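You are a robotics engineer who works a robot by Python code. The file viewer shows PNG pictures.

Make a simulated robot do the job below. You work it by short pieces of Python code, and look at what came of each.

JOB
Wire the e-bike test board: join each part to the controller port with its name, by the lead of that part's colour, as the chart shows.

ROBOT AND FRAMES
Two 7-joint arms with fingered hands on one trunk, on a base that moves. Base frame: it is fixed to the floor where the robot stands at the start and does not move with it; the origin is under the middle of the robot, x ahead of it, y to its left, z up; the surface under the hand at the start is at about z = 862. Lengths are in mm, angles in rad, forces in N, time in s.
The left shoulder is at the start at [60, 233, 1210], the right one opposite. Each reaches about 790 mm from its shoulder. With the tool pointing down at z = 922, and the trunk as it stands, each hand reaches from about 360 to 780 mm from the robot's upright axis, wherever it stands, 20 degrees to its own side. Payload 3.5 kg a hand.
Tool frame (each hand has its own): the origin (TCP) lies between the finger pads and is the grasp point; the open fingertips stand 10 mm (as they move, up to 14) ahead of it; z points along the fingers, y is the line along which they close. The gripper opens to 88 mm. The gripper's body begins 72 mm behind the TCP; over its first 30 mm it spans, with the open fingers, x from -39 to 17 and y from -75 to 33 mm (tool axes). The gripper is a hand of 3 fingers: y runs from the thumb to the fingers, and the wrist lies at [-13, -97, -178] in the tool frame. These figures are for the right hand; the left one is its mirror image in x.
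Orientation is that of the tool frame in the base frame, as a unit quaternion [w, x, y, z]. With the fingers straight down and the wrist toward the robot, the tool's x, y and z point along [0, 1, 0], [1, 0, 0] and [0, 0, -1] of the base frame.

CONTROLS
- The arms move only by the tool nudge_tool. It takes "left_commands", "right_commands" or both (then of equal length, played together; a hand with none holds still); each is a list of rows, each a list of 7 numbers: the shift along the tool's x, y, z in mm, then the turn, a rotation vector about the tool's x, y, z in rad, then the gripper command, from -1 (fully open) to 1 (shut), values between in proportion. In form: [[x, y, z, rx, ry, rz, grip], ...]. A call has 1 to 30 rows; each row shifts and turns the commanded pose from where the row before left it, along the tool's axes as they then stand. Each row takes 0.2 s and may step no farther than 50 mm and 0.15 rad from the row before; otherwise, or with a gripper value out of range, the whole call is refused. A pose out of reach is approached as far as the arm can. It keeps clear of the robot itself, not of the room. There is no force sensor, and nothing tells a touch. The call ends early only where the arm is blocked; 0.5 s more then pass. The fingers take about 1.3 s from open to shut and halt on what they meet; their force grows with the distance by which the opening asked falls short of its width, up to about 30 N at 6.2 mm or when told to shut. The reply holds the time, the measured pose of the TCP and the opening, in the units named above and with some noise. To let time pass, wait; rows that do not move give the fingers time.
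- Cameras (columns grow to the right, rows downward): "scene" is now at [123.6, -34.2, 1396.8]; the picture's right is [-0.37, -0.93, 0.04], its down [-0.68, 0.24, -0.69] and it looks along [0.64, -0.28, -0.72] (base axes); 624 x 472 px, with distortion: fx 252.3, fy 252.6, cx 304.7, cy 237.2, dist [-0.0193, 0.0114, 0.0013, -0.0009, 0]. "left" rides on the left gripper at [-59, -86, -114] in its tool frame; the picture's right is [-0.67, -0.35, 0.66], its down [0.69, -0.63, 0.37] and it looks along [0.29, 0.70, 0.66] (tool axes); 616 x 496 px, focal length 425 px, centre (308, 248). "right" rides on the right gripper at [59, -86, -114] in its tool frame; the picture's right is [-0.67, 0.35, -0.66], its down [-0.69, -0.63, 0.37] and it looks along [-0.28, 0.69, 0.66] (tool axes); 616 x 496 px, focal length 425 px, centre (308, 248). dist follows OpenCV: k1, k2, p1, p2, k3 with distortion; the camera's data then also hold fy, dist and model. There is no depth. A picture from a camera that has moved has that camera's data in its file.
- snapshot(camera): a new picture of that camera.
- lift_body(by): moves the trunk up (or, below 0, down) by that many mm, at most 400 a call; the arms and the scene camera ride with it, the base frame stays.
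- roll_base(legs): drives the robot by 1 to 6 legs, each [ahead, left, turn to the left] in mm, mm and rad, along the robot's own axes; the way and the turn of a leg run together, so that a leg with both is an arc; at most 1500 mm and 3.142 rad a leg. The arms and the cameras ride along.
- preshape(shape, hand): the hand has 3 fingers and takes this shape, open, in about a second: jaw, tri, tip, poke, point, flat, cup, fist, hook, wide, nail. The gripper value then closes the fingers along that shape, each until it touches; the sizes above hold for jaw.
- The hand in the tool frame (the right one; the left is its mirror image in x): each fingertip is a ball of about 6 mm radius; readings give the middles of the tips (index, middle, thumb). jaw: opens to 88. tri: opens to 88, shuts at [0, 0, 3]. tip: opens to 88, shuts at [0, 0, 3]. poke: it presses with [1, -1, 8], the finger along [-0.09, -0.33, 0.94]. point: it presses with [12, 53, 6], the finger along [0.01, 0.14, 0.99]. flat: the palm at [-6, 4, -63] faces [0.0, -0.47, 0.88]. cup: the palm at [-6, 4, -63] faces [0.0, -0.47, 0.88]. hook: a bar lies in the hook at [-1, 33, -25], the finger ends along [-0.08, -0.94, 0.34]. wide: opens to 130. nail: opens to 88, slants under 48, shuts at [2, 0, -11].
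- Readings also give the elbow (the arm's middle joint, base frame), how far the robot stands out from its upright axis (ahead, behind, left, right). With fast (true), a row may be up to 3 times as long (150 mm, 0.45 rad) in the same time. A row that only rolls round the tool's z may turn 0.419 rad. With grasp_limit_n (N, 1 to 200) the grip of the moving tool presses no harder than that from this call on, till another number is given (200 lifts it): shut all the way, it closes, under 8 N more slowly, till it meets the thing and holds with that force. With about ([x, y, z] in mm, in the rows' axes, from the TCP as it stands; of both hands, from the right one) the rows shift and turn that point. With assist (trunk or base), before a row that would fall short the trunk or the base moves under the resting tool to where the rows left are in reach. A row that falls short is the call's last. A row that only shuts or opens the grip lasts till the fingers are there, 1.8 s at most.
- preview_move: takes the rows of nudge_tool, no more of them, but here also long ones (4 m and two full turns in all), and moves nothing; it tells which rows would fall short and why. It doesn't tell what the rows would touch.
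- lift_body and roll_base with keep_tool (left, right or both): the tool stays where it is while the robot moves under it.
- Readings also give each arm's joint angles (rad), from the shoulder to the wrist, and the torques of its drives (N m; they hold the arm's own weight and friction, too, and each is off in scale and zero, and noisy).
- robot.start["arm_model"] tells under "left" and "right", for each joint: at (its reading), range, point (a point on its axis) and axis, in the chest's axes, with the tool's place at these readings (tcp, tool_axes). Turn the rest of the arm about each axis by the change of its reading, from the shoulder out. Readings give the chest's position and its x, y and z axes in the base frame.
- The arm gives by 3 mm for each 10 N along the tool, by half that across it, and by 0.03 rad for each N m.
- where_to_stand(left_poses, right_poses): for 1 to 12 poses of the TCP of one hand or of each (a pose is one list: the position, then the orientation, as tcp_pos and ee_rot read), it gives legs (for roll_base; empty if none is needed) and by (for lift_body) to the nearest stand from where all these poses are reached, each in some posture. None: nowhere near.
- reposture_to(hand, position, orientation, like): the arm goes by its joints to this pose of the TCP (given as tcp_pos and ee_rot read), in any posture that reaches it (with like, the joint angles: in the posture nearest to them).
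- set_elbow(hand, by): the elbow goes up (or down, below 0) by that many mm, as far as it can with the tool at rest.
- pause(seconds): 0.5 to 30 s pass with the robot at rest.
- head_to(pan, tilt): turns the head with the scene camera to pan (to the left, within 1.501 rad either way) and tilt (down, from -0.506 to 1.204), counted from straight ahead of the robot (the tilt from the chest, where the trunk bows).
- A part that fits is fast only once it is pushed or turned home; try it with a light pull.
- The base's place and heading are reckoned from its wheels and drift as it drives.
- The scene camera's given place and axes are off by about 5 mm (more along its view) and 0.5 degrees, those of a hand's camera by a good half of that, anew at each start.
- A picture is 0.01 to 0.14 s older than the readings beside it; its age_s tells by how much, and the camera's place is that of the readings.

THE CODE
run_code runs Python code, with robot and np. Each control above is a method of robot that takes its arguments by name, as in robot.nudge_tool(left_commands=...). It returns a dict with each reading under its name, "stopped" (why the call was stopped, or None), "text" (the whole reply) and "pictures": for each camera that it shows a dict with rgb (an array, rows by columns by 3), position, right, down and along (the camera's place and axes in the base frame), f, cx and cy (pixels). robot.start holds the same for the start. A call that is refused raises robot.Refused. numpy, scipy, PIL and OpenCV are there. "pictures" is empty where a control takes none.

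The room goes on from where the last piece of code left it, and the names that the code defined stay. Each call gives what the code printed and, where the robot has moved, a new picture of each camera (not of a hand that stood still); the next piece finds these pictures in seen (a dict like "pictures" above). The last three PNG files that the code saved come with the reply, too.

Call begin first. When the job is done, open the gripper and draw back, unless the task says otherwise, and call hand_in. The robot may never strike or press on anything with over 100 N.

Request:
begin()

```text
The code runs in /workdir/runs/start0.
time_s: 0.0
left_tcp_pos: [467.9, 8.4, 1153.0]
left_ee_rot: [-0.001, 0.706, 0.708, -0.001]
left_grip_width: 87.8
left_shape: jaw
left_fingertips: [[-4.1, 49.0, 2.8], [9.4, 50.5, 3.3], [0.0, -51.2, 1.6]]
left_joint angles: [1.857, 0.744, -1.189, 1.88, 1.916, -1.997, 2.178]
left_joint torques: [12.43, 4.96, 4.98, -2.57, -0.49, -0.1, 0.15]
left_elbow: [338.1, 304.3, 1301.5]
right_tcp_pos: [394.2, -399.3, 1183.3]
right_ee_rot: [-0.001, 0.708, 0.706, 0.001]
right_grip_width: 87.3
right_shape: jaw
right_fingertips: [[4.7, 48.7, 1.4], [-9.5, 49.0, 2.7], [0.1, -50.0, 1.0]]
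right_joint angles: [0.674, 2.33, -0.457, 2.091, -1.358, 0.963, -3.009]
right_joint torques: [3.84, 7.67, 3.91, -2.8, -0.05, -0.41, 0.03]
right_elbow: [14.6, -470.1, 1382.0]
trunk travel left (down, up): [-266.0, 188.0]
robot x, y, heading: [4.0, 0.9, -0.004]
stands out: [532.0, 230.0, 359.0, 545.0]
chest position: [0.9, -1.0, 1189.7]
chest axes: [[0.9952, 0.0001, -0.0974], [0.0, 1.0, 0.0012], [0.0974, -0.0012, 0.9952]]
head pan, tilt: [-0.38, 0.712]
at 0 s; pictures: scene, right, left
```

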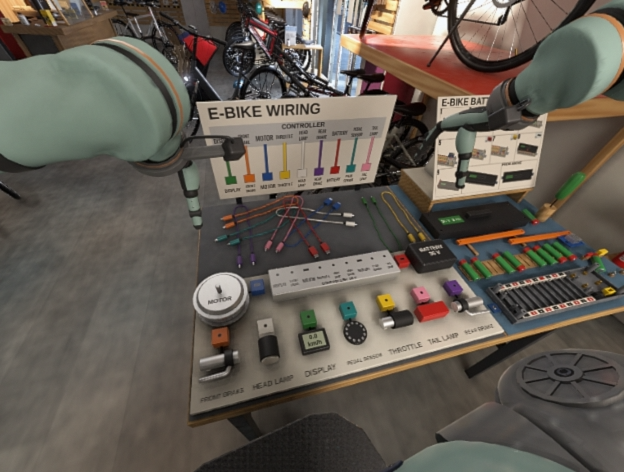

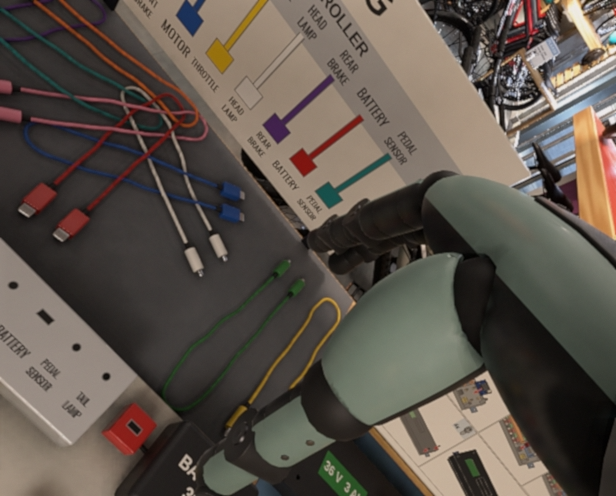

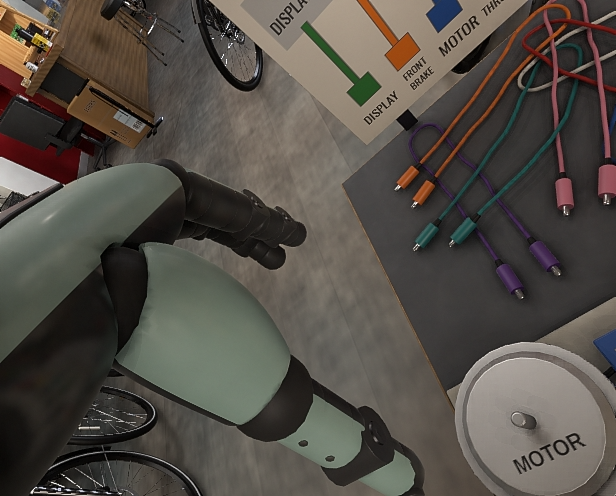

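```python
import numpy as np, cv2, json
from PIL import Image
for k,v in robot.start.items():
    if k not in('pictures',): print(k, ':', str(v)[:1500])
for c,p in robot.start['pictures'].items():
    print(c,{k:(v if k!='rgb' else v.shape) for k,v in p.items()})
im=robot.start['pictures']['scene']['rgb']
Image.fromarray(im[80:430,170:520]).resize((1400,1400),Image.LANCZOS).save('a.png')
print([m for m in dir(robot) if not m.startswith('_')])
```

```text
stopped : None
text : time_s: 0.0
left_tcp_pos: [467.9, 8.4, 1153.0]
left_ee_rot: [-0.001, 0.706, 0.708, -0.001]
left_grip_width: 87.8
left_shape: jaw
left_fingertips: [[-4.1, 49.0, 2.8], [9.4, 50.5, 3.3], [0.0, -51.2, 1.6]]
left_joint angles: [1.857, 0.744, -1.189, 1.88, 1.916, -1.997, 2.178]
left_joint torques: [12.43, 4.96, 4.98, -2.57, -0.49, -0.1, 0.15]
left_elbow: [338.1, 304.3, 1301.5]
right_tcp_pos: [394.2, -399.3, 1183.3]
right_ee_rot: [-0.001, 0.708, 0.706, 0.001]
right_grip_width: 87.3
right_shape: jaw
right_fingertips: [[4.7, 48.7, 1.4], [-9.5, 49.0, 2.7], [0.1, -50.0, 1.0]]
right_joint angles: [0.674, 2.33, -0.457, 2.091, -1.358, 0.963, -3.009]
right_joint torques: [3.84, 7.67, 3.91, -2.8, -0.05, -0.41, 0.03]
right_elbow: [14.6, -470.1, 1382.0]
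trunk travel left (down, up): [-266.0, 188.0]
robot x, y, heading: [4.0, 0.9, -0.004]
stands out: [532.0, 230.0, 359.0, 545.0]
chest position: [0.9, -1.0, 1189.7]
chest axes: [[0.9952, 0.0001, -0.0974], [0.0, 1.0, 0.0012], [0.0974, -0.0012, 0.9952]]
head pan, tilt: [-0.38, 0.712]
time_s : 0.0
left_tcp_pos : [467.9, 8.4, 1153.0]
left_ee_rot : [-0.001, 0.706, 0.708, -0.001]
left_grip_width : 87.8
left_shape : jaw
left_fingertips : [[-4.1, 49.0, 2.8], [9.4, 50.5, 3.3], [0.0, -51.2, 1.6]]
left_joint angles : [1.857, 0.744, -1.189, 1.88, 1.916, -1.997, 2.178]
left_joint torques : [12.43, 4.96, 4.98, -2.57, -0.49, -0.1, 0.15]
left_elbow : [338.1, 304.3, 1301.5]
right_tcp_pos : [394.2, -399.3, 1183.3]
right_ee_rot : [-0.001, 0.708, 0.706, 0.001]
right_grip_width : 87.3
right_shape : jaw
right_fingertips : [[4.7, 48.7, 1.4], [-9.5, 49.0, 2.7], [0.1, -50.0, 1.0]]
right_joint angles : [0.674, 2.33, -0.457, 2.091, -1.358, 0.963, -3.009]
right_joint torques : [3.84, 7.67, 3.91, -2.8, -0.05, -0.41, 0.03]
right_elbow : [14.6, -470.1, 1382.0]
trunk travel left (down, up) : [-266.0, 188.0]
robot x, y, heading : [4.0, 0.9, -0.004]
stands out : [532.0, 230.0, 359.0, 545.0]
chest position : [0.9, -1.0, 1189.7]
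chest axes : [[0.9952, 0.0001, -0.0974], [0.0, 1.0, 0.0012], [0.0974, -0.0012, 0.9952]]
head pan, tilt : [-0.38, 0.712]
arm_model : {'left': {'at': [1.85773, 0.74334, -1.18839, 1.88024, 1.91602, -1.99631, 2.17887], 'range': [[-1.15192, 2.96706], [-0.40143, 2.56563], [-2.56563, 2.56563], [0.03491, 2.51327], [-2.86234, 2.86234], [-2.86234, 2.86234], [-3.00197, 3.00197]], 'point': [[37.3, 174.5, 0.8], [56.4, 234.3, 25.2], [134.6, 264.6, 58.8], [325.0, 307.9, 143.2], [351.1, 217.7, 162.6], [350.9, 23.9, 178.2], [388.1, 23.9, 137.8]], 'axis': [[0.0005, -0.9557, -0.2944], [-0.2851, -0.2823, 0.916], [-0.8657, -0.3345, -0.3725], [0.418, -0.0736, -0.9054], [0.0013, 0.9968, -0.0804], [-0.8621, 0.4937, -0.1145], [-0.6775, 0.0007, 0.7355]], 'slides': [False, False, False, False, False, False, False], 'tcp': [464.8, 11.0, 10.8], 'tool_axes': [[-0.001, 1.0, -0.0019], [0.9952, 0.0012, 0.0984], [0.0984, -0.0018, -0.9951]]}, 'right': {'at': [0.67282, 2.32949, -0.45658, 2.0916, -1.35769, 0.96377, -3.00877], 'range': [[-1.15192, 2.96706], [-0.40143, 2.56563], [-2.56563, 2.56563], [0.03491, 2.51327], [-2.86234, 2.86234], [-2.86234, 2.86234], [-3.00197, 3.00197]], 'point': [[37.3, -171.6, 1.2], [49.7, -237.7, 5.5], [24.6, -305.7, 59.3], [-6.5, -467.8, 193.6], [88.0, -462.9, 209.4], [274.6, -409.0, 202.2], [311.9, -409.0, 161.8]], 'axis': [[-0.0008, -0.955, 0.2967], [-0.7807, -0.1848, -0.5969], [-0.2774, -0.7534, 0.5961], [-0.1583, 0.6478, 0.7452], [0.96, 0.2774, -0.0372], [0.2558, 0.8579, -0.4457], [0.6778, -0.001, -0.7352]], 'slides': [False, False, False, False, False, False, False], 'tcp': [388.6, -396.5, 34.8], 'tool_axes
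scene {'position': array([ 123.6,  -34.2, 1396.8]), 'right': array([-0.369 , -0.9288,  0.035 ]), 'down': array([-0.6778,  0.2432, -0.6939]), 'along': array([ 0.636 , -0.2798, -0.7192]), 'f': 252.3, 'cx': 304.7, 'cy': 237.2, 'fy': 252.6, 'dist': array([-0.0193,  0.0114,  0.0013, -0.0009,  0.    ]), 'model': 'radial', 'age_s': 0.037, 'rgb': (472, 624, 3)}
right {'position': array([ 307.5, -342. , 1298.5]), 'right': array([ 0.3474, -0.6723,  0.6536]), 'down': array([-0.6309, -0.6833, -0.3674]), 'along': array([ 0.6936, -0.2848, -0.6616]), 'f': 425.3, 'cx': 308.0, 'cy': 248.0, 'age_s': 0.038, 'rgb': (496, 616, 3)}
left {'position': array([ 382. ,  -50.6, 1268.6]), 'right': array([-0.3482, -0.669 , -0.6565]), 'down': array([-0.6301,  0.6856, -0.3644]), 'along': array([ 0.694 ,  0.2868, -0.6604]), 'f': 425.3, 'cx': 308.0, 'cy': 248.0, 'age_s': 0.02, 'rgb': (496, 616, 3)}
['Refused', 'start']
at 0 s; pictures: a.png
```

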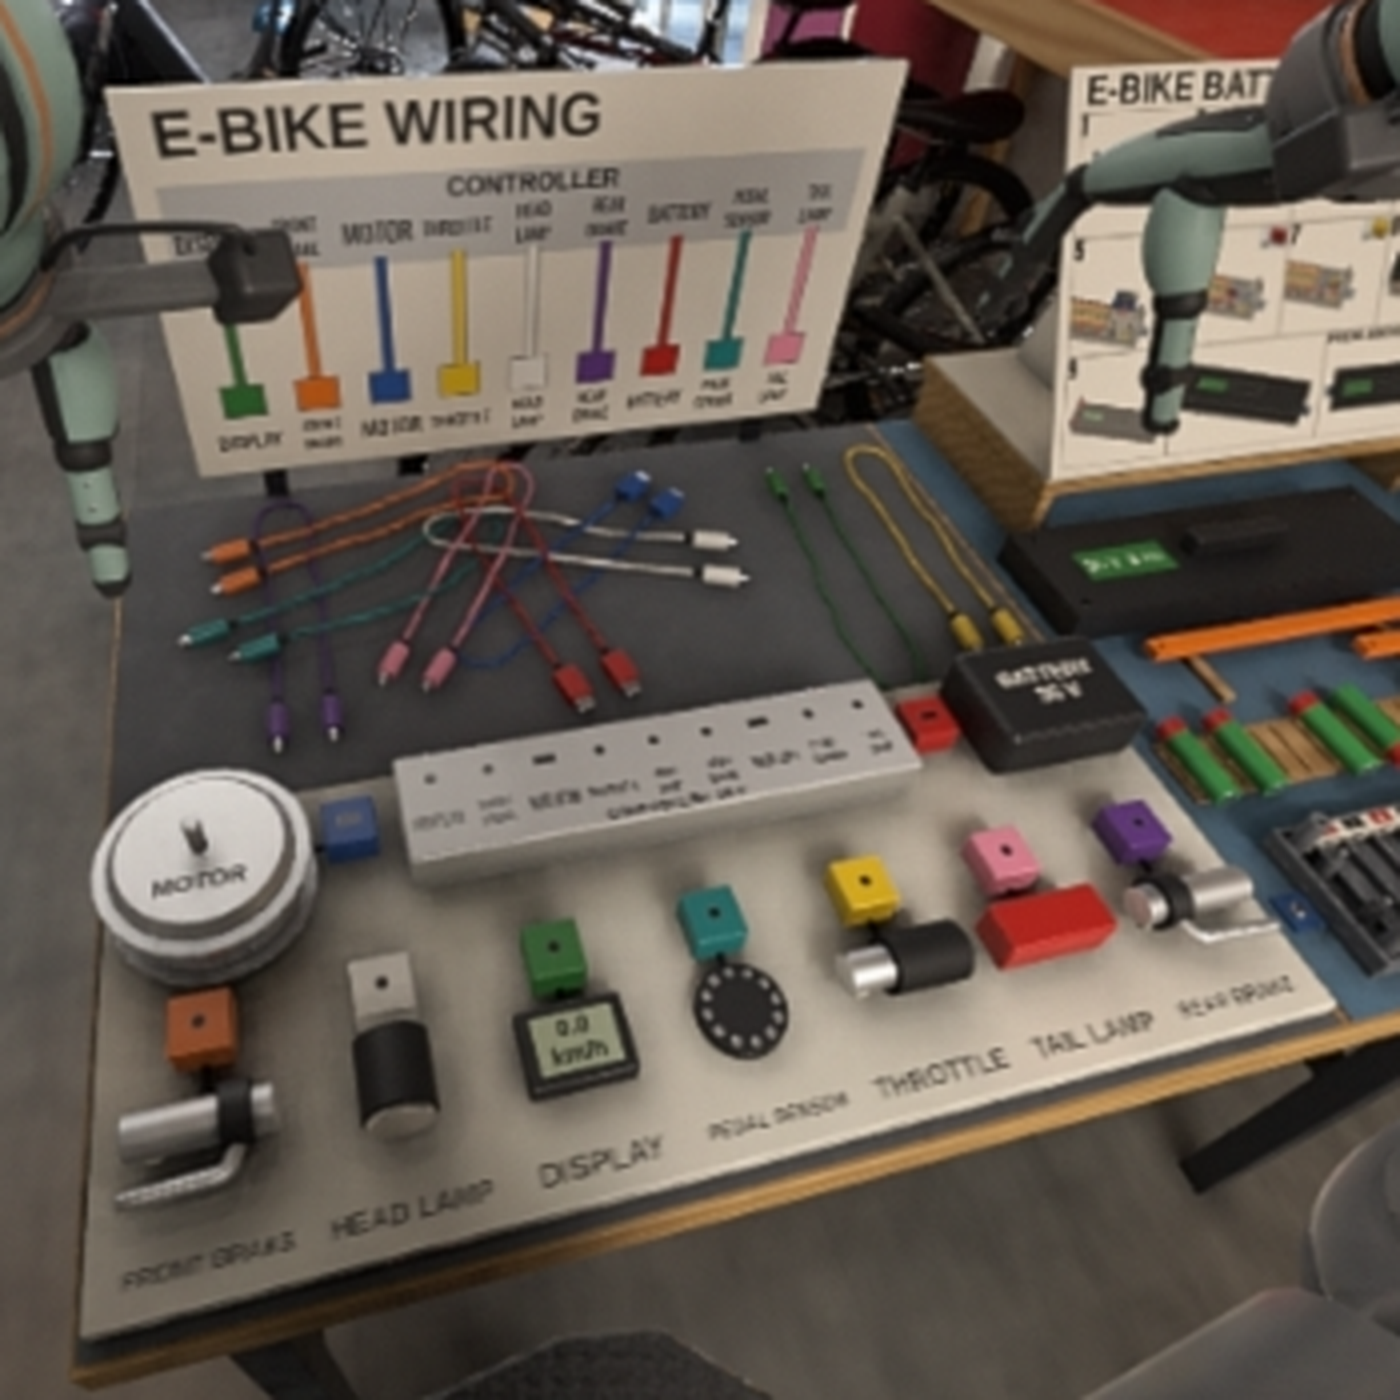

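```python
import time
src = r'''
import numpy as np, cv2, time, pickle
from PIL import Image
from scipy.spatial.transform import Rotation as Rot, Slerp
np.set_printoptions(precision=2, suppress=True, linewidth=160)
def q2R(q): return Rot.from_quat([q[1],q[2],q[3],q[0]]).as_matrix()
def R2q(R):
    q=Rot.from_matrix(R).as_quat(); return [float(q[3]),float(q[0]),float(q[1]),float(q[2])]
def nrm(v): v=np.array(v,float); return v/np.linalg.norm(v)
def camR(p): return np.array([p['right'],p['down'],p['along']],float).T
def ray(p,uv):
    uv=np.array(uv,float)
    if 'dist' in p:
        K=np.array([[p['f'],0,p['cx']],[0,p['fy'],p['cy']],[0,0,1]])
        n=cv2.undistortPoints(uv.reshape(1,1,2),K,np.array(p['dist'])).ravel()
    else: n=(uv-[p['cx'],p['cy']])/p['f']
    return nrm(camR(p)@np.array([n[0],n[1],1]))
def onz(p,uv,z):
    d=ray(p,uv); o=np.array(p['position'],float); return o+d*(z-o[2])/d[2]
def proj(p,X):
    X=np.atleast_2d(np.array(X,float)); c=(X-p['position'])@camR(p)
    if 'dist' in p:
        K=np.array([[p['f'],0,p['cx']],[0,p['fy'],p['cy']],[0,0,1]])
        r=cv2.projectPoints(c.reshape(-1,1,3),np.zeros(3),np.zeros(3),K,np.array(p['dist']))[0].reshape(-1,2)
    else: r=c[:,:2]/c[:,2:]*p['f']+[p['cx'],p['cy']]
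    return r if len(r)>1 else r[0]
def tri(obs):
    A=np.zeros((3,3));b=np.zeros(3)
    for p,uv in obs:
        d=ray(p,uv);M=np.eye(3)-np.outer(d,d);A+=M;b+=M@np.array(p['position'])
    X=np.linalg.solve(A,b)
    return X,[np.round(proj(p,X)-uv,1) for p,uv in obs]
def ortho(p,x0,x1,y0,y1,z,s=2.0):
    # top view: up = +x, left = +y
    xs=x1-(np.arange(int((x1-x0)*s))+.5)/s; ys=y1-(np.arange(int((y1-y0)*s))+.5)/s
    X,Y=np.meshgrid(xs,ys,indexing='ij')
    P=np.stack([X.ravel(),Y.ravel(),np.full(X.size,z)],1)
    uv=proj(p,P).reshape(len(xs),len(ys),2).astype(np.float32)
    beh=(((P-p['position'])@np.array(p['along']))<=0).reshape(len(xs),len(ys)); uv[beh]=-10
    return cv2.remap(np.ascontiguousarray(p['rgb']),uv[...,0],uv[...,1],cv2.INTER_CUBIC)
def grid(im,x0,x1,y0,y1,s,step=50,col=(255,255,0)):
    im=im.copy()
    for x in range(int(np.ceil(x0/step))*step,int(x1)+1,step):
        r=int(round((x1-x)*s-.5)); cv2.line(im,(0,r),(12,r),col,1); cv2.putText(im,str(x),(14,r+4),0,.45,col,1)
        for y in range(int(np.ceil(y0/step))*step,int(y1)+1,step):
            c=int(round((y1-y)*s-.5)); cv2.drawMarker(im,(c,r),col,cv2.MARKER_CROSS,7,1)
    for y in range(int(np.ceil(y0/step))*step,int(y1)+1,step):
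        c=int(round((y1-y)*s-.5)); cv2.line(im,(c,0),(c,12),col,1); cv2.putText(im,str(y),(c-15,26),0,.45,col,1)
    return im
def save(im,n='a.png'): Image.fromarray(im).save(n)
def crop(p,c,h=50,s=6,step=10,marks=()):
    im=p['rgb'] if isinstance(p,dict) else p
    u0=int(round(c[0]))-h;v0=int(round(c[1]))-h
    M=np.array([[s,0,-u0*s+(s-1)/2],[0,s,-v0*s+(s-1)/2]],float)
    o=cv2.warpAffine(np.ascontiguousarray(im),M,(2*h*s,2*h*s),flags=cv2.INTER_CUBIC)
    for u in range(-(-u0//step)*step,u0+2*h,step):
        x=int((u-u0)*s+(s-1)/2); cv2.line(o,(x,0),(x,8),(255,255,0),1); cv2.putText(o,str(u),(x-12,20),0,.38,(255,255,0),1)
    for v in range(-(-v0//step)*step,v0+2*h,step):
        y=int((v-v0)*s+(s-1)/2); cv2.line(o,(0,y),(8,y),(255,255,0),1); cv2.putText(o,str(v),(10,y+4),0,.38,(255,255,0),1)
    for m in marks:
        col=m[2] if len(m)>2 else (0,255,255)
        cv2.drawMarker(o,(int(round((m[0]-u0)*s+(s-1)/2)),int(round((m[1]-v0)*s+(s-1)/2))),col,cv2.MARKER_CROSS,9,1)
    return o
'''
open('lib0.py','w').write(src); exec(src)
S0=robot.start['pictures']
o=ortho(S0['scene'],200,760,-520,80,868,2.0)
save(grid(o,200,760,-520,80,2.0),'a.png')
print(json.dumps(robot.start['arm_model']))
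```

```text
{"left": {"at": [1.85773, 0.74334, -1.18839, 1.88024, 1.91602, -1.99631, 2.17887], "range": [[-1.15192, 2.96706], [-0.40143, 2.56563], [-2.56563, 2.56563], [0.03491, 2.51327], [-2.86234, 2.86234], [-2.86234, 2.86234], [-3.00197, 3.00197]], "point": [[37.3, 174.5, 0.8], [56.4, 234.3, 25.2], [134.6, 264.6, 58.8], [325.0, 307.9, 143.2], [351.1, 217.7, 162.6], [350.9, 23.9, 178.2], [388.1, 23.9, 137.8]], "axis": [[0.0005, -0.9557, -0.2944], [-0.2851, -0.2823, 0.916], [-0.8657, -0.3345, -0.3725], [0.418, -0.0736, -0.9054], [0.0013, 0.9968, -0.0804], [-0.8621, 0.4937, -0.1145], [-0.6775, 0.0007, 0.7355]], "slides": [false, false, false, false, false, false, false], "tcp": [464.8, 11.0, 10.8], "tool_axes": [[-0.001, 1.0, -0.0019], [0.9952, 0.0012, 0.0984], [0.0984, -0.0018, -0.9951]]}, "right": {"at": [0.67282, 2.32949, -0.45658, 2.0916, -1.35769, 0.96377, -3.00877], "range": [[-1.15192, 2.96706], [-0.40143, 2.56563], [-2.56563, 2.56563], [0.03491, 2.51327], [-2.86234, 2.86234], [-2.86234, 2.86234], [-3.00197, 3.00197]], "point": [[37.3, -171.6, 1.2], [49.7, -237.7, 5.5], [24.6, -305.7, 59.3], [-6.5, -467.8, 193.6], [88.0, -462.9, 209.4], [274.6, -409.0, 202.2], [311.9, -409.0, 161.8]], "axis": [[-0.0008, -0.955, 0.2967], [-0.7807, -0.1848, -0.5969], [-0.2774, -0.7534, 0.5961], [-0.1583, 0.6478, 0.7452], [0.96, 0.2774, -0.0372], [0.2558, 0.8579, -0.4457], [0.6778, -0.001, -0.7352]], "slides": [false, false, false, false, false, false, false], "tcp": [388.6, -396.5, 34.8], "tool_axes": [[0.0013, 1.0, -0.0002], [0.9951, -0.0013, 0.0989], [0.0989, -0.0003, -0.9951]]}}
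at 0 s; pictures: a.png
```

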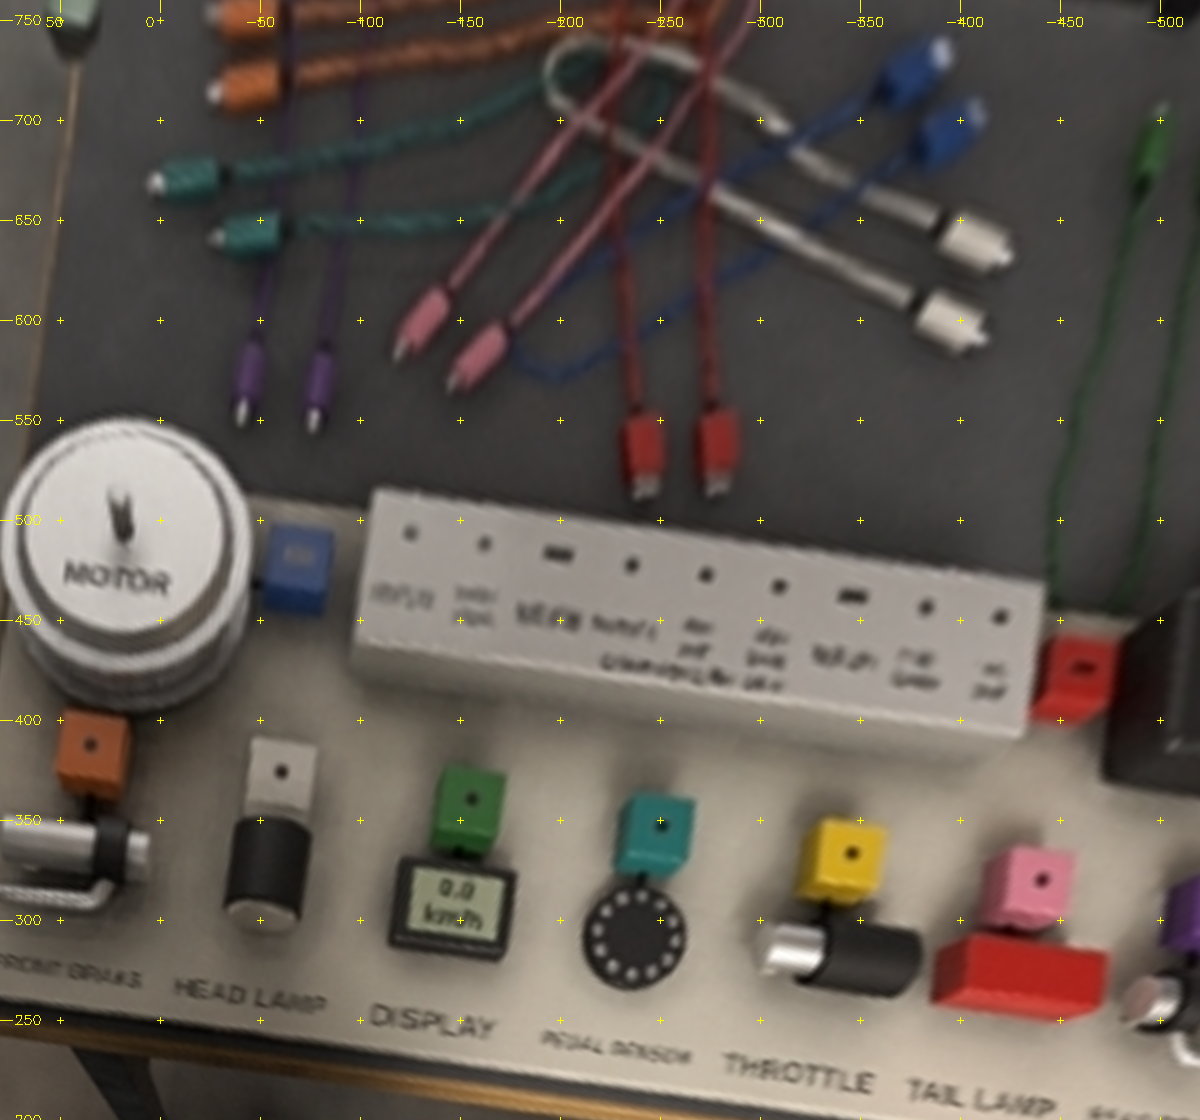

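```python
o=ortho(S0['scene'],100,950,-800,150,866,1.4)
save(grid(o,100,950,-800,150,1.4),'a.png')
o=ortho(S0['right'],400,900,-650,-50,866,2.2)
save(grid(o,400,900,-650,-50,2.2),'b.png')
o=ortho(S0['left'],400,900,-350,100,866,2.2)
save(grid(o,400,900,-350,100,2.2),'c.png')
```

```text
at 0 s; pictures: a.png, b.png, c.png
```

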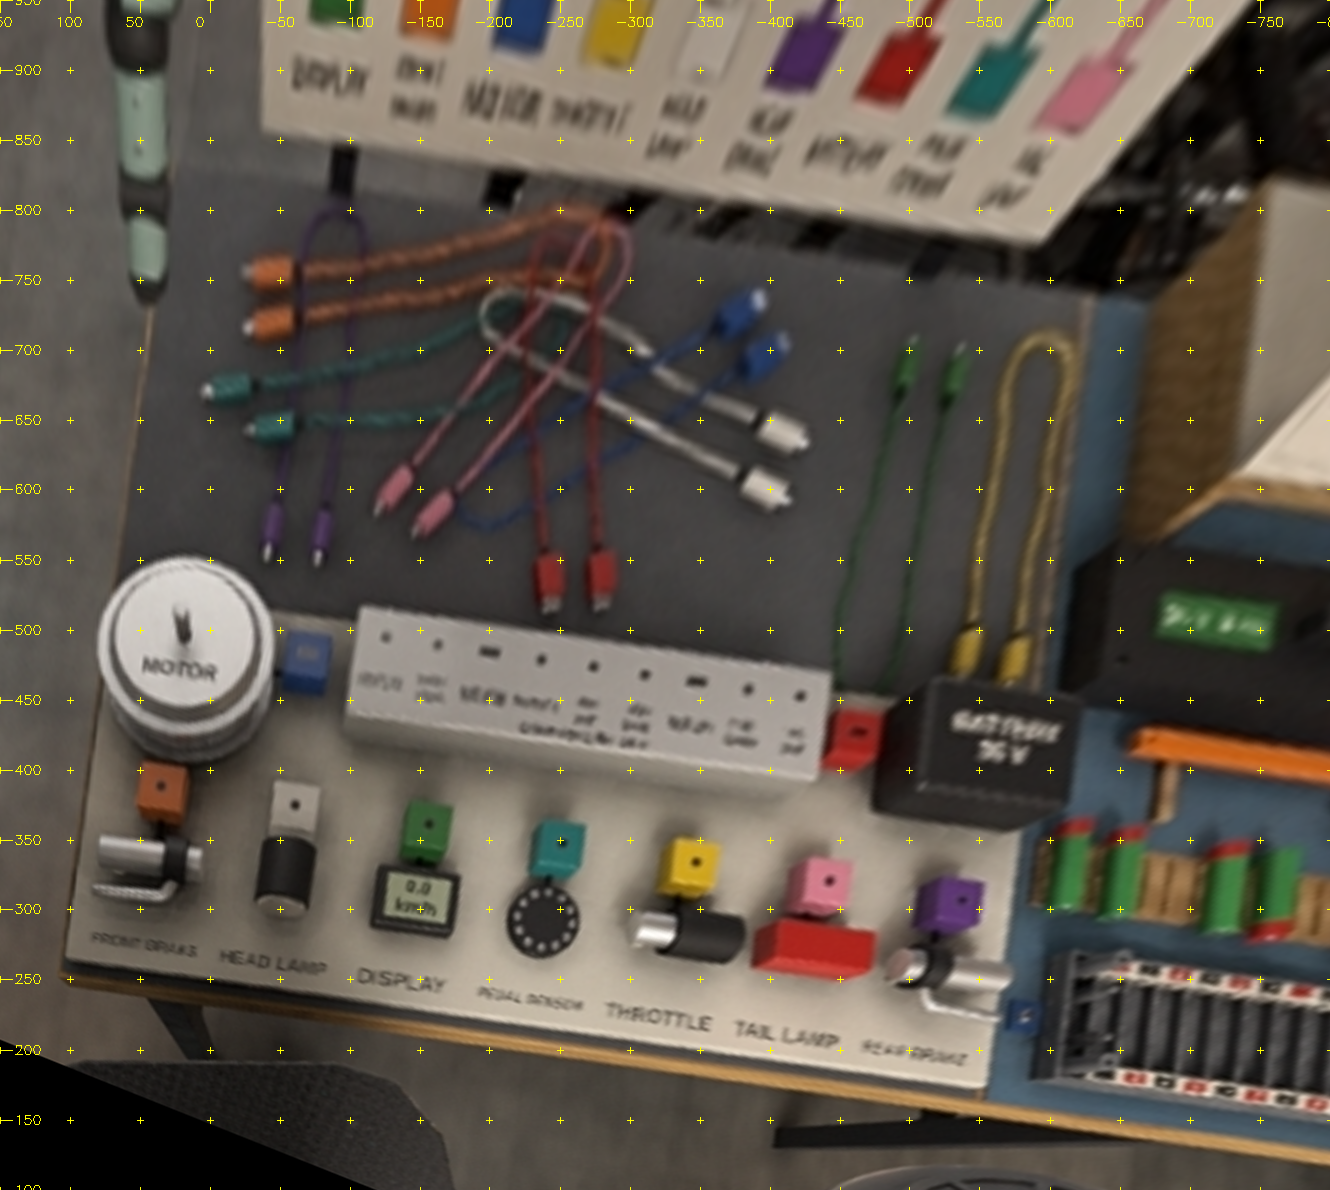

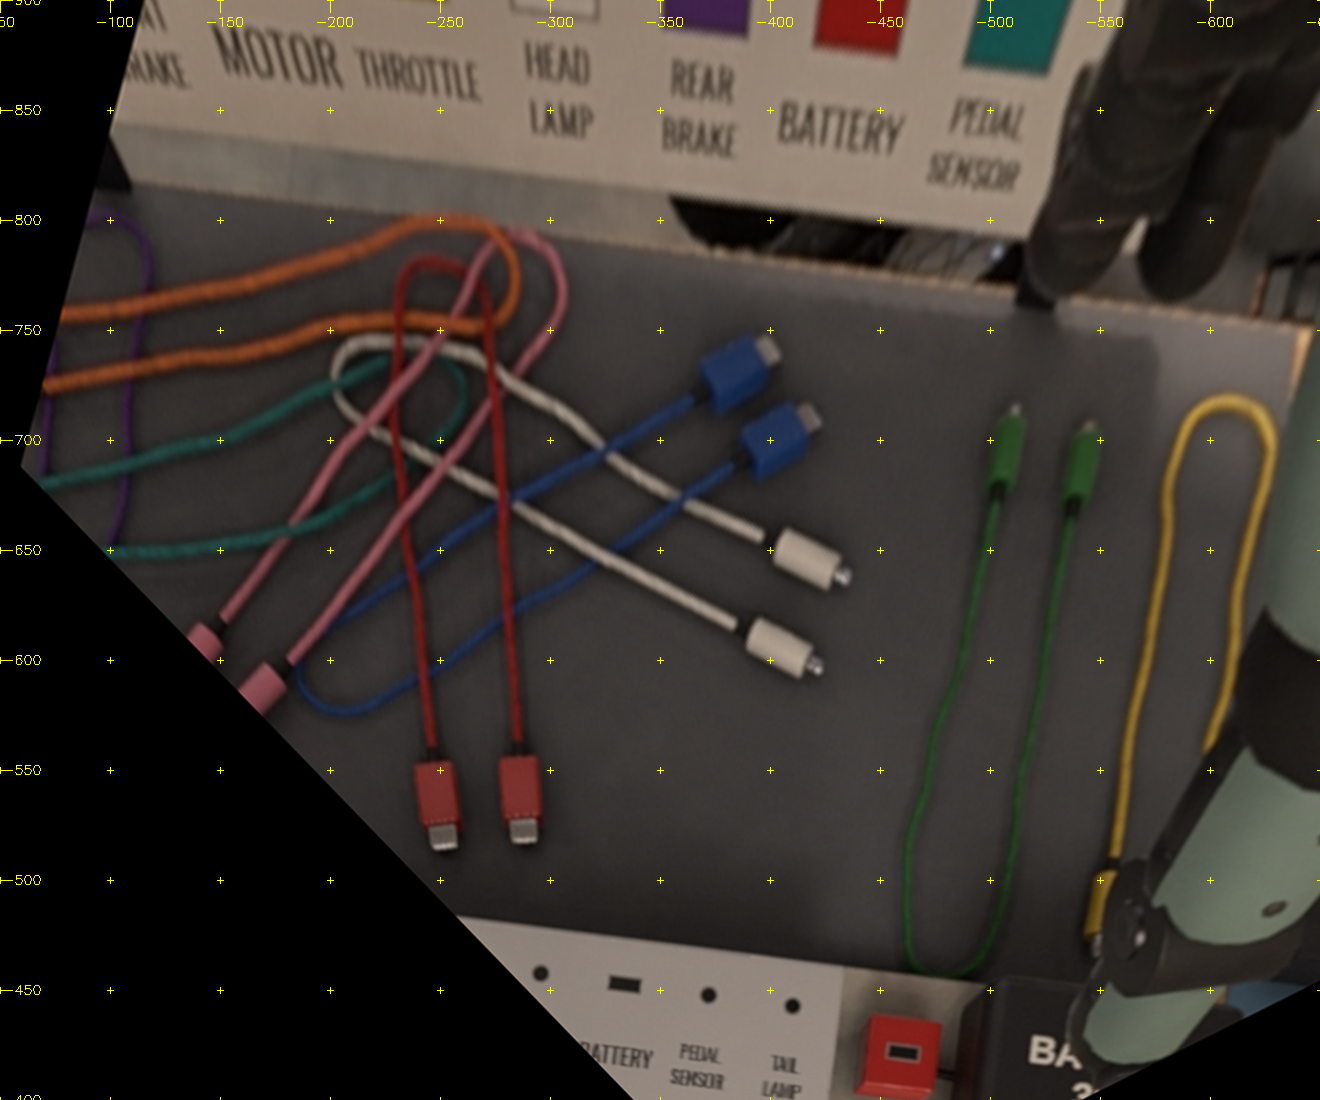

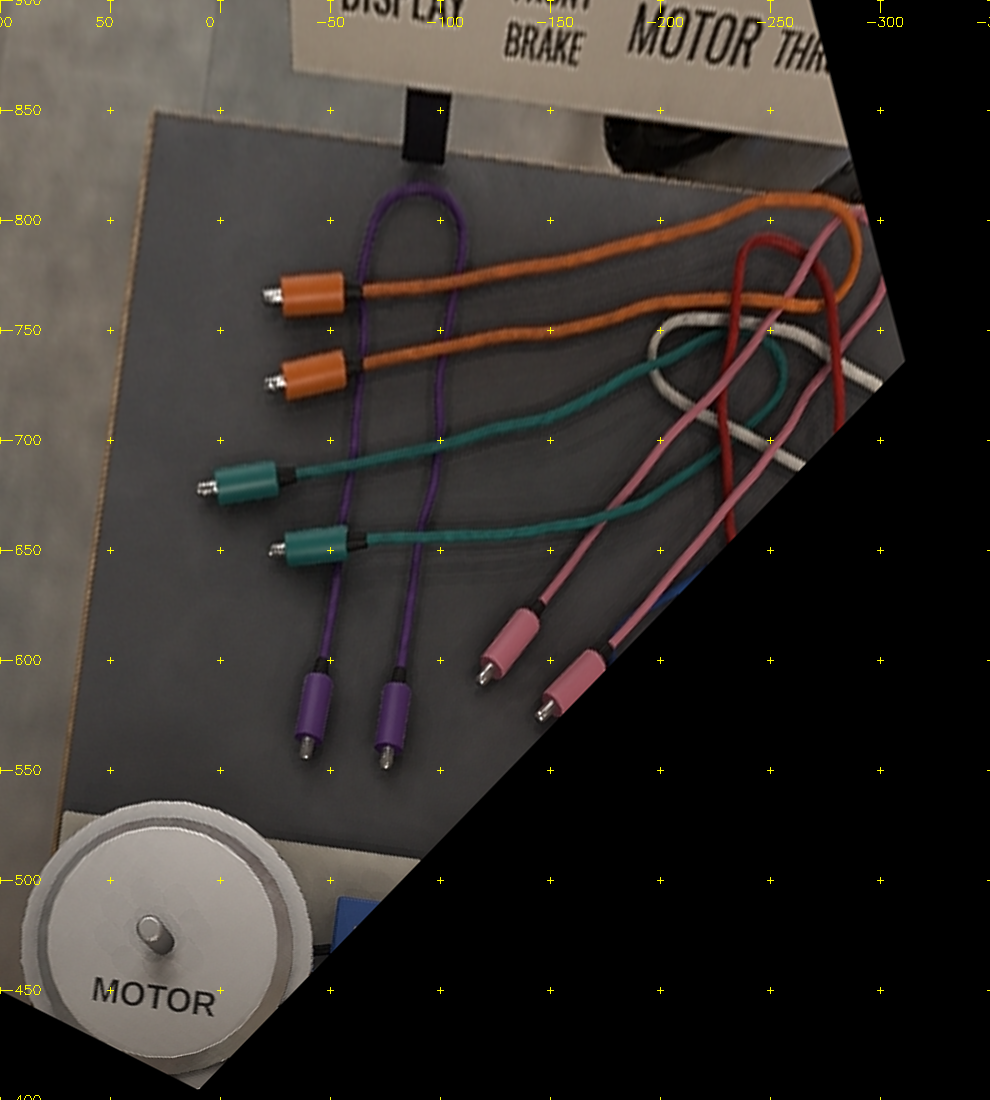

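```python
src = r'''
class St: pass
if 'G' not in globals():
    G=St(); G.last=robot.start; G.grip={'left':-1.0,'right':-1.0}; G.log=[]
def upd(r):
    if 'left_tcp_pos' in r: G.last=r
    if r.get('stopped'): print('STOPPED:',r['stopped'])
    return r
def pose(h,r=None):
    r=r or G.last
    return np.array(r[h+'_tcp_pos'],float), q2R(r[h+'_ee_rot'])
def rows_between(p0,R0,p1,R1,g,step=30,astep=0.12,n=None):
    rv=Rot.from_matrix(R0.T@R1).as_rotvec()
    if n is None: n=max(1,int(np.ceil(np.linalg.norm(p1-p0)/step)),int(np.ceil(np.linalg.norm(rv)/astep)))
    rows=[];R=R0.copy();dR=Rot.from_rotvec(rv/n).as_matrix()
    for i in range(n):
        d=R.T@((p1-p0)/n); rows.append([float(v) for v in list(d)+list(rv/n)+[g]]); R=R@dR
    return rows
def send(h,rows,**kw):
    r=None
    for i in range(0,len(rows),30):
        r=upd(robot.nudge_tool(**{h+'_commands':rows[i:i+30]},**kw))
        if r.get('stopped'): break
    G.grip[h]=rows[-1][6]
    return r
def path_rows(h,wps,step=30,astep=0.12,g=None):
    p,R=pose(h); rows=[]; g=G.grip[h] if g is None else g
    for (p1,R1) in wps:
        p1=p if p1 is None else np.array(p1,float); R1=R if R1 is None else R1
        rows+=rows_between(p,R,p1,R1,g,step,astep); p,R=p1,R1
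    return rows,p,R
def goto(h,p1=None,R1=None,step=30,astep=0.12,g=None,via=(),quiet=False,**kw):
    rows,p,R=path_rows(h,list(via)+[(p1,R1)],step,astep,g)
    r=send(h,rows,**kw); pm,Rm=pose(h)
    if not quiet: print(h,'at',pm,'err',pm-p,'ang %.3f'%np.linalg.norm(Rot.from_matrix(R.T@Rm).as_rotvec()),'w',G.last[h+'_grip_width'])
    return r
def rel(h,d,step=10,**kw):
    p,R=pose(h); return goto(h,p+np.array(d,float),R,step=step,**kw)
def grip(h,g,**kw):
    r=send(h,[[0,0,0,0,0,0,float(g)]],**kw); return r
def gval(w): return float(np.clip(1-2*w/88.0,-1,1))
def preview(h,wps):
    rows,_,_=path_rows(h,wps,step=4000,astep=3.2)
    return robot.preview_move(**{h+'_commands':rows})
def snap(c):
    r=robot.snapshot(camera=c); upd(r); p=dict(r['pictures'][c]); p['cam']=c; p['rd']={k:v for k,v in G.last.items() if k not in('pictures','text')}
    return p
'''
open('lib1.py','w').write(src); exec(src)
r=robot.snapshot(camera='left'); print(r['text'])
for sh in ['tri','tip']:
    r=upd(robot.preshape(shape=sh,hand='left')); print(sh,r['left_fingertips'],r['left_grip_width'])
    for w in [50,30,14,0]:
        r=grip('left',gval(w)); print(w,r['left_fingertips'],r['left_grip_width'], list(r['pictures']))
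print(r['text'])
```

```text
taken
tri [[-7.0, 48.4, 2.3], [7.1, 49.9, 3.0], [0.0, -51.2, 1.6]] 86.1
50 [[-6.8, 29.7, 4.4], [6.3, 31.5, 2.9], [0.6, -31.8, 1.9]] 48.8 []
30 [[-7.3, 18.0, 2.6], [6.9, 19.4, 3.1], [0.7, -16.0, 2.0]] 26.4 []
14 [[-7.2, 11.5, 2.8], [6.2, 11.7, 2.9], [-0.6, -11.3, 1.8]] 13.7 []
0 [[-6.3, 1.9, 3.6], [8.5, 2.1, 4.1], [0.2, -1.7, 2.4]] 0.1 []
tip [[-1.9, 43.9, 4.3], [8.7, -2.2, -38.6], [0.3, -44.8, 3.2]] 79.4
50 [[0.0, 30.5, 2.7], [6.8, -3.7, -39.1], [-0.2, -31.0, 3.3]] 48.8 []
30 [[0.9, 19.8, 3.4], [7.5, -2.4, -39.6], [-0.6, -20.7, 3.2]] 26.4 []
14 [[-0.3, 12.2, 3.1], [7.9, -3.2, -39.4], [0.1, -11.3, 1.7]] 12.5 []
0 [[-1.3, 2.3, 2.8], [7.3, -3.2, -41.6], [0.2, -4.1, 1.4]] 0.3 []
time_s: 13.0
left_tcp_pos: [467.5, 8.6, 1154.5]
left_ee_rot: [-0.001, 0.706, 0.708, 0.0]
left_grip_width: 0.3
left_shape: tip
left_fingertips: [[-1.3, 2.3, 2.8], [7.3, -3.2, -41.6], [0.2, -4.1, 1.4]]
left_joint angles: [1.862, 0.749, -1.189, 1.885, 1.923, -1.998, 2.18]
left_joint torques: [12.35, 5.0, 4.9, -2.68, -0.45, 0.0, 0.22]
left_elbow: [335.8, 307.6, 1301.6]
right_tcp_pos: [394.6, -398.9, 1184.1]
right_ee_rot: [-0.002, 0.708, 0.706, 0.001]
right_grip_width: 87.3
right_shape: jaw
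right_fingertips: [[4.7, 48.7, 1.4], [-9.5, 49.0, 2.7], [0.1, -50.0, 1.0]]
right_joint angles: [0.672, 2.328, -0.454, 2.091, -1.358, 0.967, -3.009]
right_joint torques: [4.02, 7.69, 3.94, -2.87, -0.04, -0.4, 0.03]
right_elbow: [10.1, -467.2, 1381.7]
left joints allow a turn about the tool's z of: [2.269, -1.222]
trunk travel left (down, up): [-266.0, 188.0]
robot x, y, heading: [4.0, 0.9, -0.004]
stands out: [502.0, 230.0, 360.0, 545.0]
chest position: [0.9, -1.0, 1189.7]
chest axes: [[0.9952, 0.0001, -0.0974], [0.0, 1.0, 0.0012], [0.0974, -0.0012, 0.9952]]
head pan, tilt: [-0.38, 0.712]
at 13 s; pictures: scene, left
```

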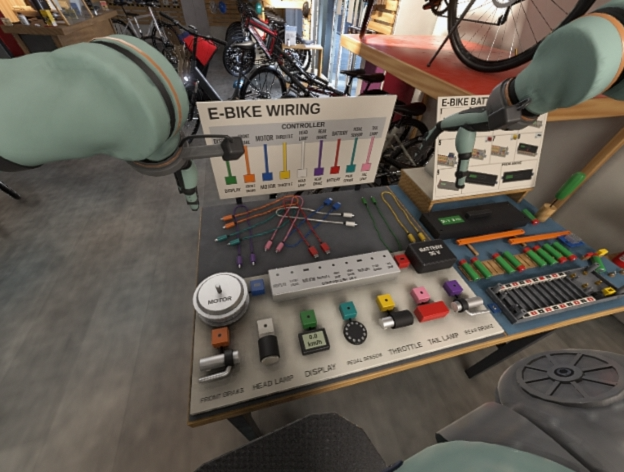

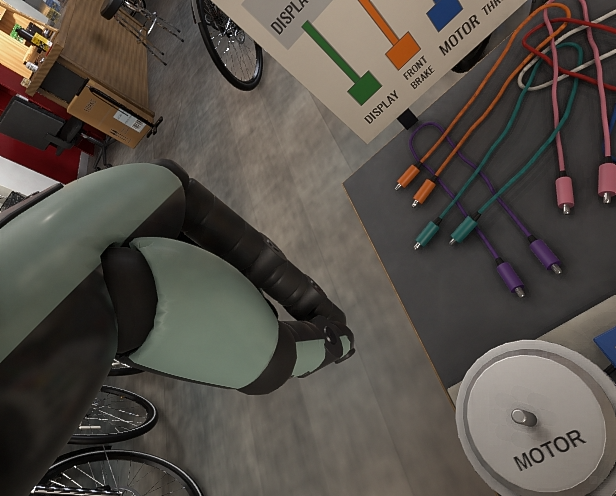

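```python
ims=[]
for pan,tilt in [(0,1.2),(-1.2,1.0),(1.2,1.0),(-0.9,0.4)]:
    r=upd(robot.head_to(pan=pan,tilt=tilt)); p=snap('scene'); ims.append(p)
save(np.vstack([np.hstack([ims[0]['rgb'],ims[1]['rgb']]),np.hstack([ims[2]['rgb'],ims[3]['rgb']])]),'a.png')
r=upd(robot.head_to(pan=-0.38,tilt=0.9))
room=ims
```

```text
at 25 s; pictures: scene, a.png
```

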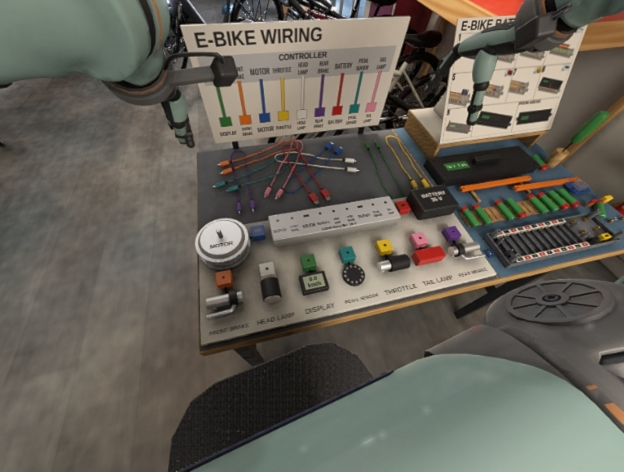

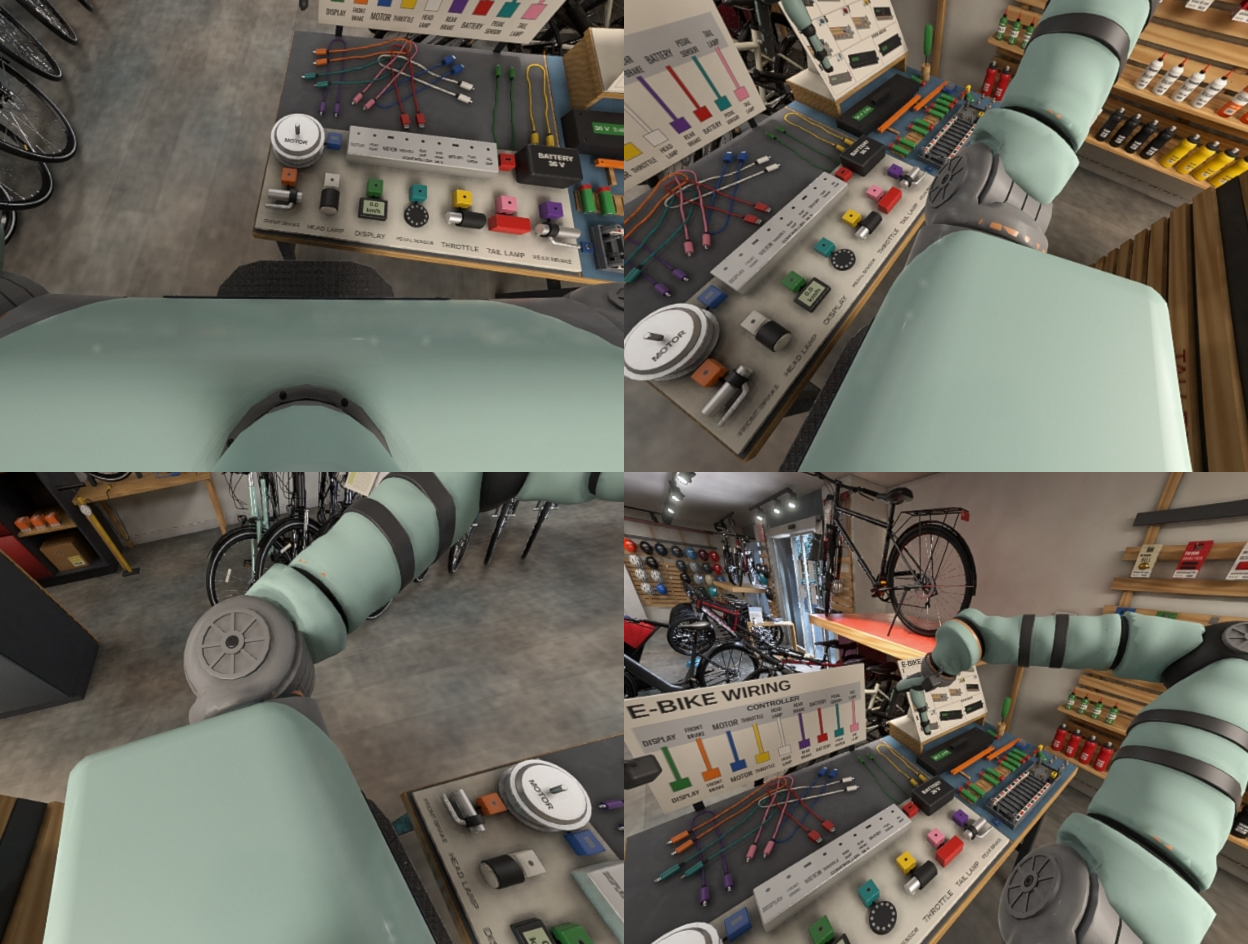

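```python
for z in [0,500,900,1050]:
    print(z,[onz(room[1],uv,z) for uv in [(476,260),(600,190),(560,460)]],[onz(room[2],uv,z) for uv in [(0,328),(55,332),(98,175)]])
src = r'''
AM=robot.start['arm_model']
def rodr(a,t):
    K=np.array([[0,-a[2],a[1]],[a[2],0,-a[0]],[-a[1],a[0],0]]); return np.eye(3)+np.sin(t)*K+(1-np.cos(t))*K@K
ARM={h:dict(at=np.array(AM[h]['at']),rng=np.array(AM[h]['range']),pt=np.array(AM[h]['point']),ax=np.array([nrm(a) for a in AM[h]['axis']]),tcp=np.array(AM[h]['tcp']),R=Rot.from_matrix(np.array(AM[h]['tool_axes']).T).as_matrix()) for h in('left','right')}
def chest(r=None):
    r=r or G.last
    return np.array(r['chest position'],float),Rot.from_matrix(np.array(r['chest axes']).T).as_matrix()
def fk(h,q,ch=None):
    A=ARM[h]; t,R=chest() if ch is None else ch; t=t.copy(); pts=[];axs=[]
    for i in range(7):
        pts.append(R@A['pt'][i]+t); axs.append(R@A['ax'][i])
        Ri=rodr(A['ax'][i],q[i]-A['at'][i]); t=t+R@(A['pt'][i]-Ri@A['pt'][i]); R=R@Ri
    return R@A['tcp']+t,R@A['R'],np.array(pts),np.array(axs)
def ik(h,p,R,q0,ch=None,it=80,marg=0.08):
    A=ARM[h];q=np.array(q0,float);lo=A['rng'][:,0]+marg;hi=A['rng'][:,1]-marg
    for k in range(it):
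        pc,Rc,pts,axs=fk(h,q,ch)
        e=np.r_[(p-pc)/300,Rot.from_matrix(R@Rc.T).as_rotvec()]
        if np.linalg.norm(e)<1e-3: return q,True
        J=np.vstack([np.cross(axs,pc-pts).T/300,axs.T])
        dq=J.T@np.linalg.solve(J@J.T+0.003*np.eye(6),e)
        bad=((q<=lo)&(dq<0))|((q>=hi)&(dq>0))
        if bad.any():
            J[:,bad]=0; dq=J.T@np.linalg.solve(J@J.T+0.003*np.eye(6),e)
        m=np.abs(dq).max()
        if m>0.4: dq*=0.4/m
        q=np.clip(q+dq,lo,hi)
    return q,False
def qnow(h): return np.array(G.last[h+'_joint angles'])
'''
open('lib2.py','w').write(src); exec(src)
for h in('left','right'):
    p,R,pts,axs=fk(h,qnow(h)); print(p,pose(h)[0]); print(pts); print(G.last[h+'_elbow']); print((pts-p)@R); print(axs@R)
```

```text
0 [array([ -845.56, -1184.58,     0.  ]), array([-1868.58, -2346.  ,    -0.  ]), array([-1228.94,  -273.31,     0.  ])] [array([-1616.55,  1051.61,     0.  ]), array([-1291.98,   890.33,     0.  ]), array([-1122.65,  2177.52,     0.  ])]
500 [array([-515.12, -780.15,  500.  ]), array([-1167.29, -1520.55,   500.  ]), array([-759.52, -199.21,  500.  ])] [array([-1006.72,   694.22,   500.  ]), array([-799.78,  591.39,  500.  ]), array([-691.82, 1412.07,  500.  ])]
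900 [array([-250.76, -456.59,  900.  ]), array([-606.26, -860.18,  900.  ]), array([-383.99, -139.93,  900.  ])] [array([-518.85,  408.31,  900.  ]), array([-406.02,  352.24,  900.  ]), array([-347.15,  799.72,  900.  ])]
1050 [array([-151.63, -335.26, 1050.  ]), array([-395.87, -612.54, 1050.  ]), array([-243.16, -117.7 , 1050.  ])] [array([-335.9 ,  301.09, 1050.  ]), array([-258.36,  262.56, 1050.  ]), array([-217.9 ,  570.08, 1050.  ])]
[ 463.3    11.53 1156.66] [ 465.5    9.9 1154.7]
[[  38.    173.5  1187.09]
 [  59.37  233.25 1209.68]
 [ 140.2   263.88 1235.97]
 [ 337.36  307.97 1302.55]
 [ 365.1   217.72 1319.29]
 [ 366.28   23.89 1334.41]
 [ 399.36   24.02 1290.58]]
[335.8, 307.6, 1301.6]
[[ 162.58 -425.06  -30.59]
 [ 222.32 -403.59  -53.09]
 [ 252.87 -322.71  -79.28]
 [ 296.78 -125.43 -145.66]
 [ 206.51  -97.79 -162.47]
 [  12.7   -96.86 -177.82]
 [  12.74  -63.82 -133.95]]
[[-0.96 -0.03  0.29]
 [-0.28 -0.2  -0.94]
 [-0.34 -0.9   0.29]
 [-0.07  0.33  0.94]
 [ 1.   -0.    0.08]
 [ 0.5  -0.87  0.03]
 [-0.   -0.6  -0.8 ]]
[ 390.91 -397.02 1186.09] [ 394.5 -399.  1184.1]
[[  38.04 -172.6  1187.04]
 [  50.78 -238.7  1190.02]
 [  31.13 -306.86 1245.86]
 [  13.47 -469.26 1382.21]
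 [ 109.04 -464.22 1388.87]
 [ 294.   -409.96 1363.9 ]
 [ 327.13 -409.85 1320.01]]
[10.1, -467.2, 1381.7]
[[ 224.1  -353.08   -0.58]
 [ 158.01 -340.27   -3.69]
 [  89.95 -359.85  -59.66]
 [ -72.2  -377.34 -196.34]
 [ -67.06 -281.77 -202.97]
 [ -12.68  -96.87 -177.85]
 [ -12.62  -63.75 -133.96]]
[[-0.95  0.03 -0.3 ]
 [-0.19 -0.84  0.52]
 [-0.75 -0.22 -0.62]
 [ 0.65 -0.09 -0.76]
 [ 0.28  0.95  0.13]
 [ 0.86  0.21  0.47]
 [ 0.    0.6   0.8 ]]
at 25 s; pictures: none, as the robot has not moved
```

```python
print('chart BL',tri([(S0['scene'],(220,199)),(S0['left'],(365,143))]))
print('chart TR',tri([(S0['scene'],(397,95)),(S0['right'],(528,178))]))
print('tail port',tri([(S0['scene'],(384,256)),(S0['right'],(106,376))]))
print('bat sock',tri([(S0['scene'],(402,259)),(S0['right'],(134,427))]))
print('motor axle',tri([(S0['scene'],(218,286)),(S0['left'],(517,417))]))
print('table corner',tri([(S0['scene'],(201,208)),(S0['left'],(342,184))]))
src=r'''
RD=np.array([[0,1,0],[1,0,0],[0,0,-1.]]).T
def Rz(d): return Rot.from_euler('z',d,degrees=True).as_matrix()
def Rx(d): return Rot.from_euler('x',d,degrees=True).as_matrix()
def Ry(d): return Rot.from_euler('y',d,degrees=True).as_matrix()
def Rt(yaw,tx=0,ty=0): return Rz(yaw)@RD@Rx(tx)@Ry(ty)
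CAM0={'right':(np.array([59,-86,-114.]),None),'left':(np.array([-59,-86,-114.]),None)}
'''
open('lib3.py','w').write(src); exec(src)
for h in('left','right'):
    p,R=pose(h,robot.start); c=S0[h]
    print(h,R.T@(c['position']-p)); print(R.T@camR(c))
print(Rt(0,37)@[0,.6,.8])
r=upd(robot.preshape(shape='tip',hand='right')); r=grip('right',gval(14))
R1=Rt(20,30)
print(preview('right',[(np.array([420,-380,1030.]),R1)])['text'])
```

```text
chart BL (array([952.22, -34.55, 798.45]), [array([-1.1, -0.3]), array([ 2.5, -0.9])])
chart TR (array([ 761.89, -583.48, 1174.05]), [array([ 0.3, -0.8]), array([-2.1,  0.7])])
tail port (array([ 437.34, -406.56,  886.93]), [array([0.4, 0.3]), array([ 0.4, -1.3])])
bat sock (array([ 420.94, -458.72,  871.6 ]), [array([0.3, 0.2]), array([ 0.2, -1. ])])
motor axle (array([461.88,  14.8 , 935.  ]), [array([-1.4, -0. ]), array([ 3.9, -1.4])])
table corner (array([910.05,  36.66, 808.03]), [array([-1.2, -0.6]), array([ 2.8, -0.2])])
left [ -58.76  -86.39 -115.36]
[[-0.67  0.69  0.28]
 [-0.35 -0.63  0.7 ]
 [ 0.66  0.37  0.66]]
right [  57.38  -86.86 -115.04]
[[-0.67 -0.69 -0.28]
 [ 0.35 -0.63  0.69]
 [-0.66  0.37  0.66]]
[-0.  0. -1.]
right hand would fall short: row 1 (row 1: joint 7 at its end (1 is at the shoulder); short by 145.0 mm and 0.576 rad; another posture of the arm reaches the last pose; with assist the robot looks for a place from which the rows are in reach)
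right fingertips at the last pose, as now bent (base frame): [[428.0, -378.0, 1020.0], [438.0, -383.0, 1065.0], [407.0, -385.0, 1035.0]]
at 29 s; pictures: scene, right
```

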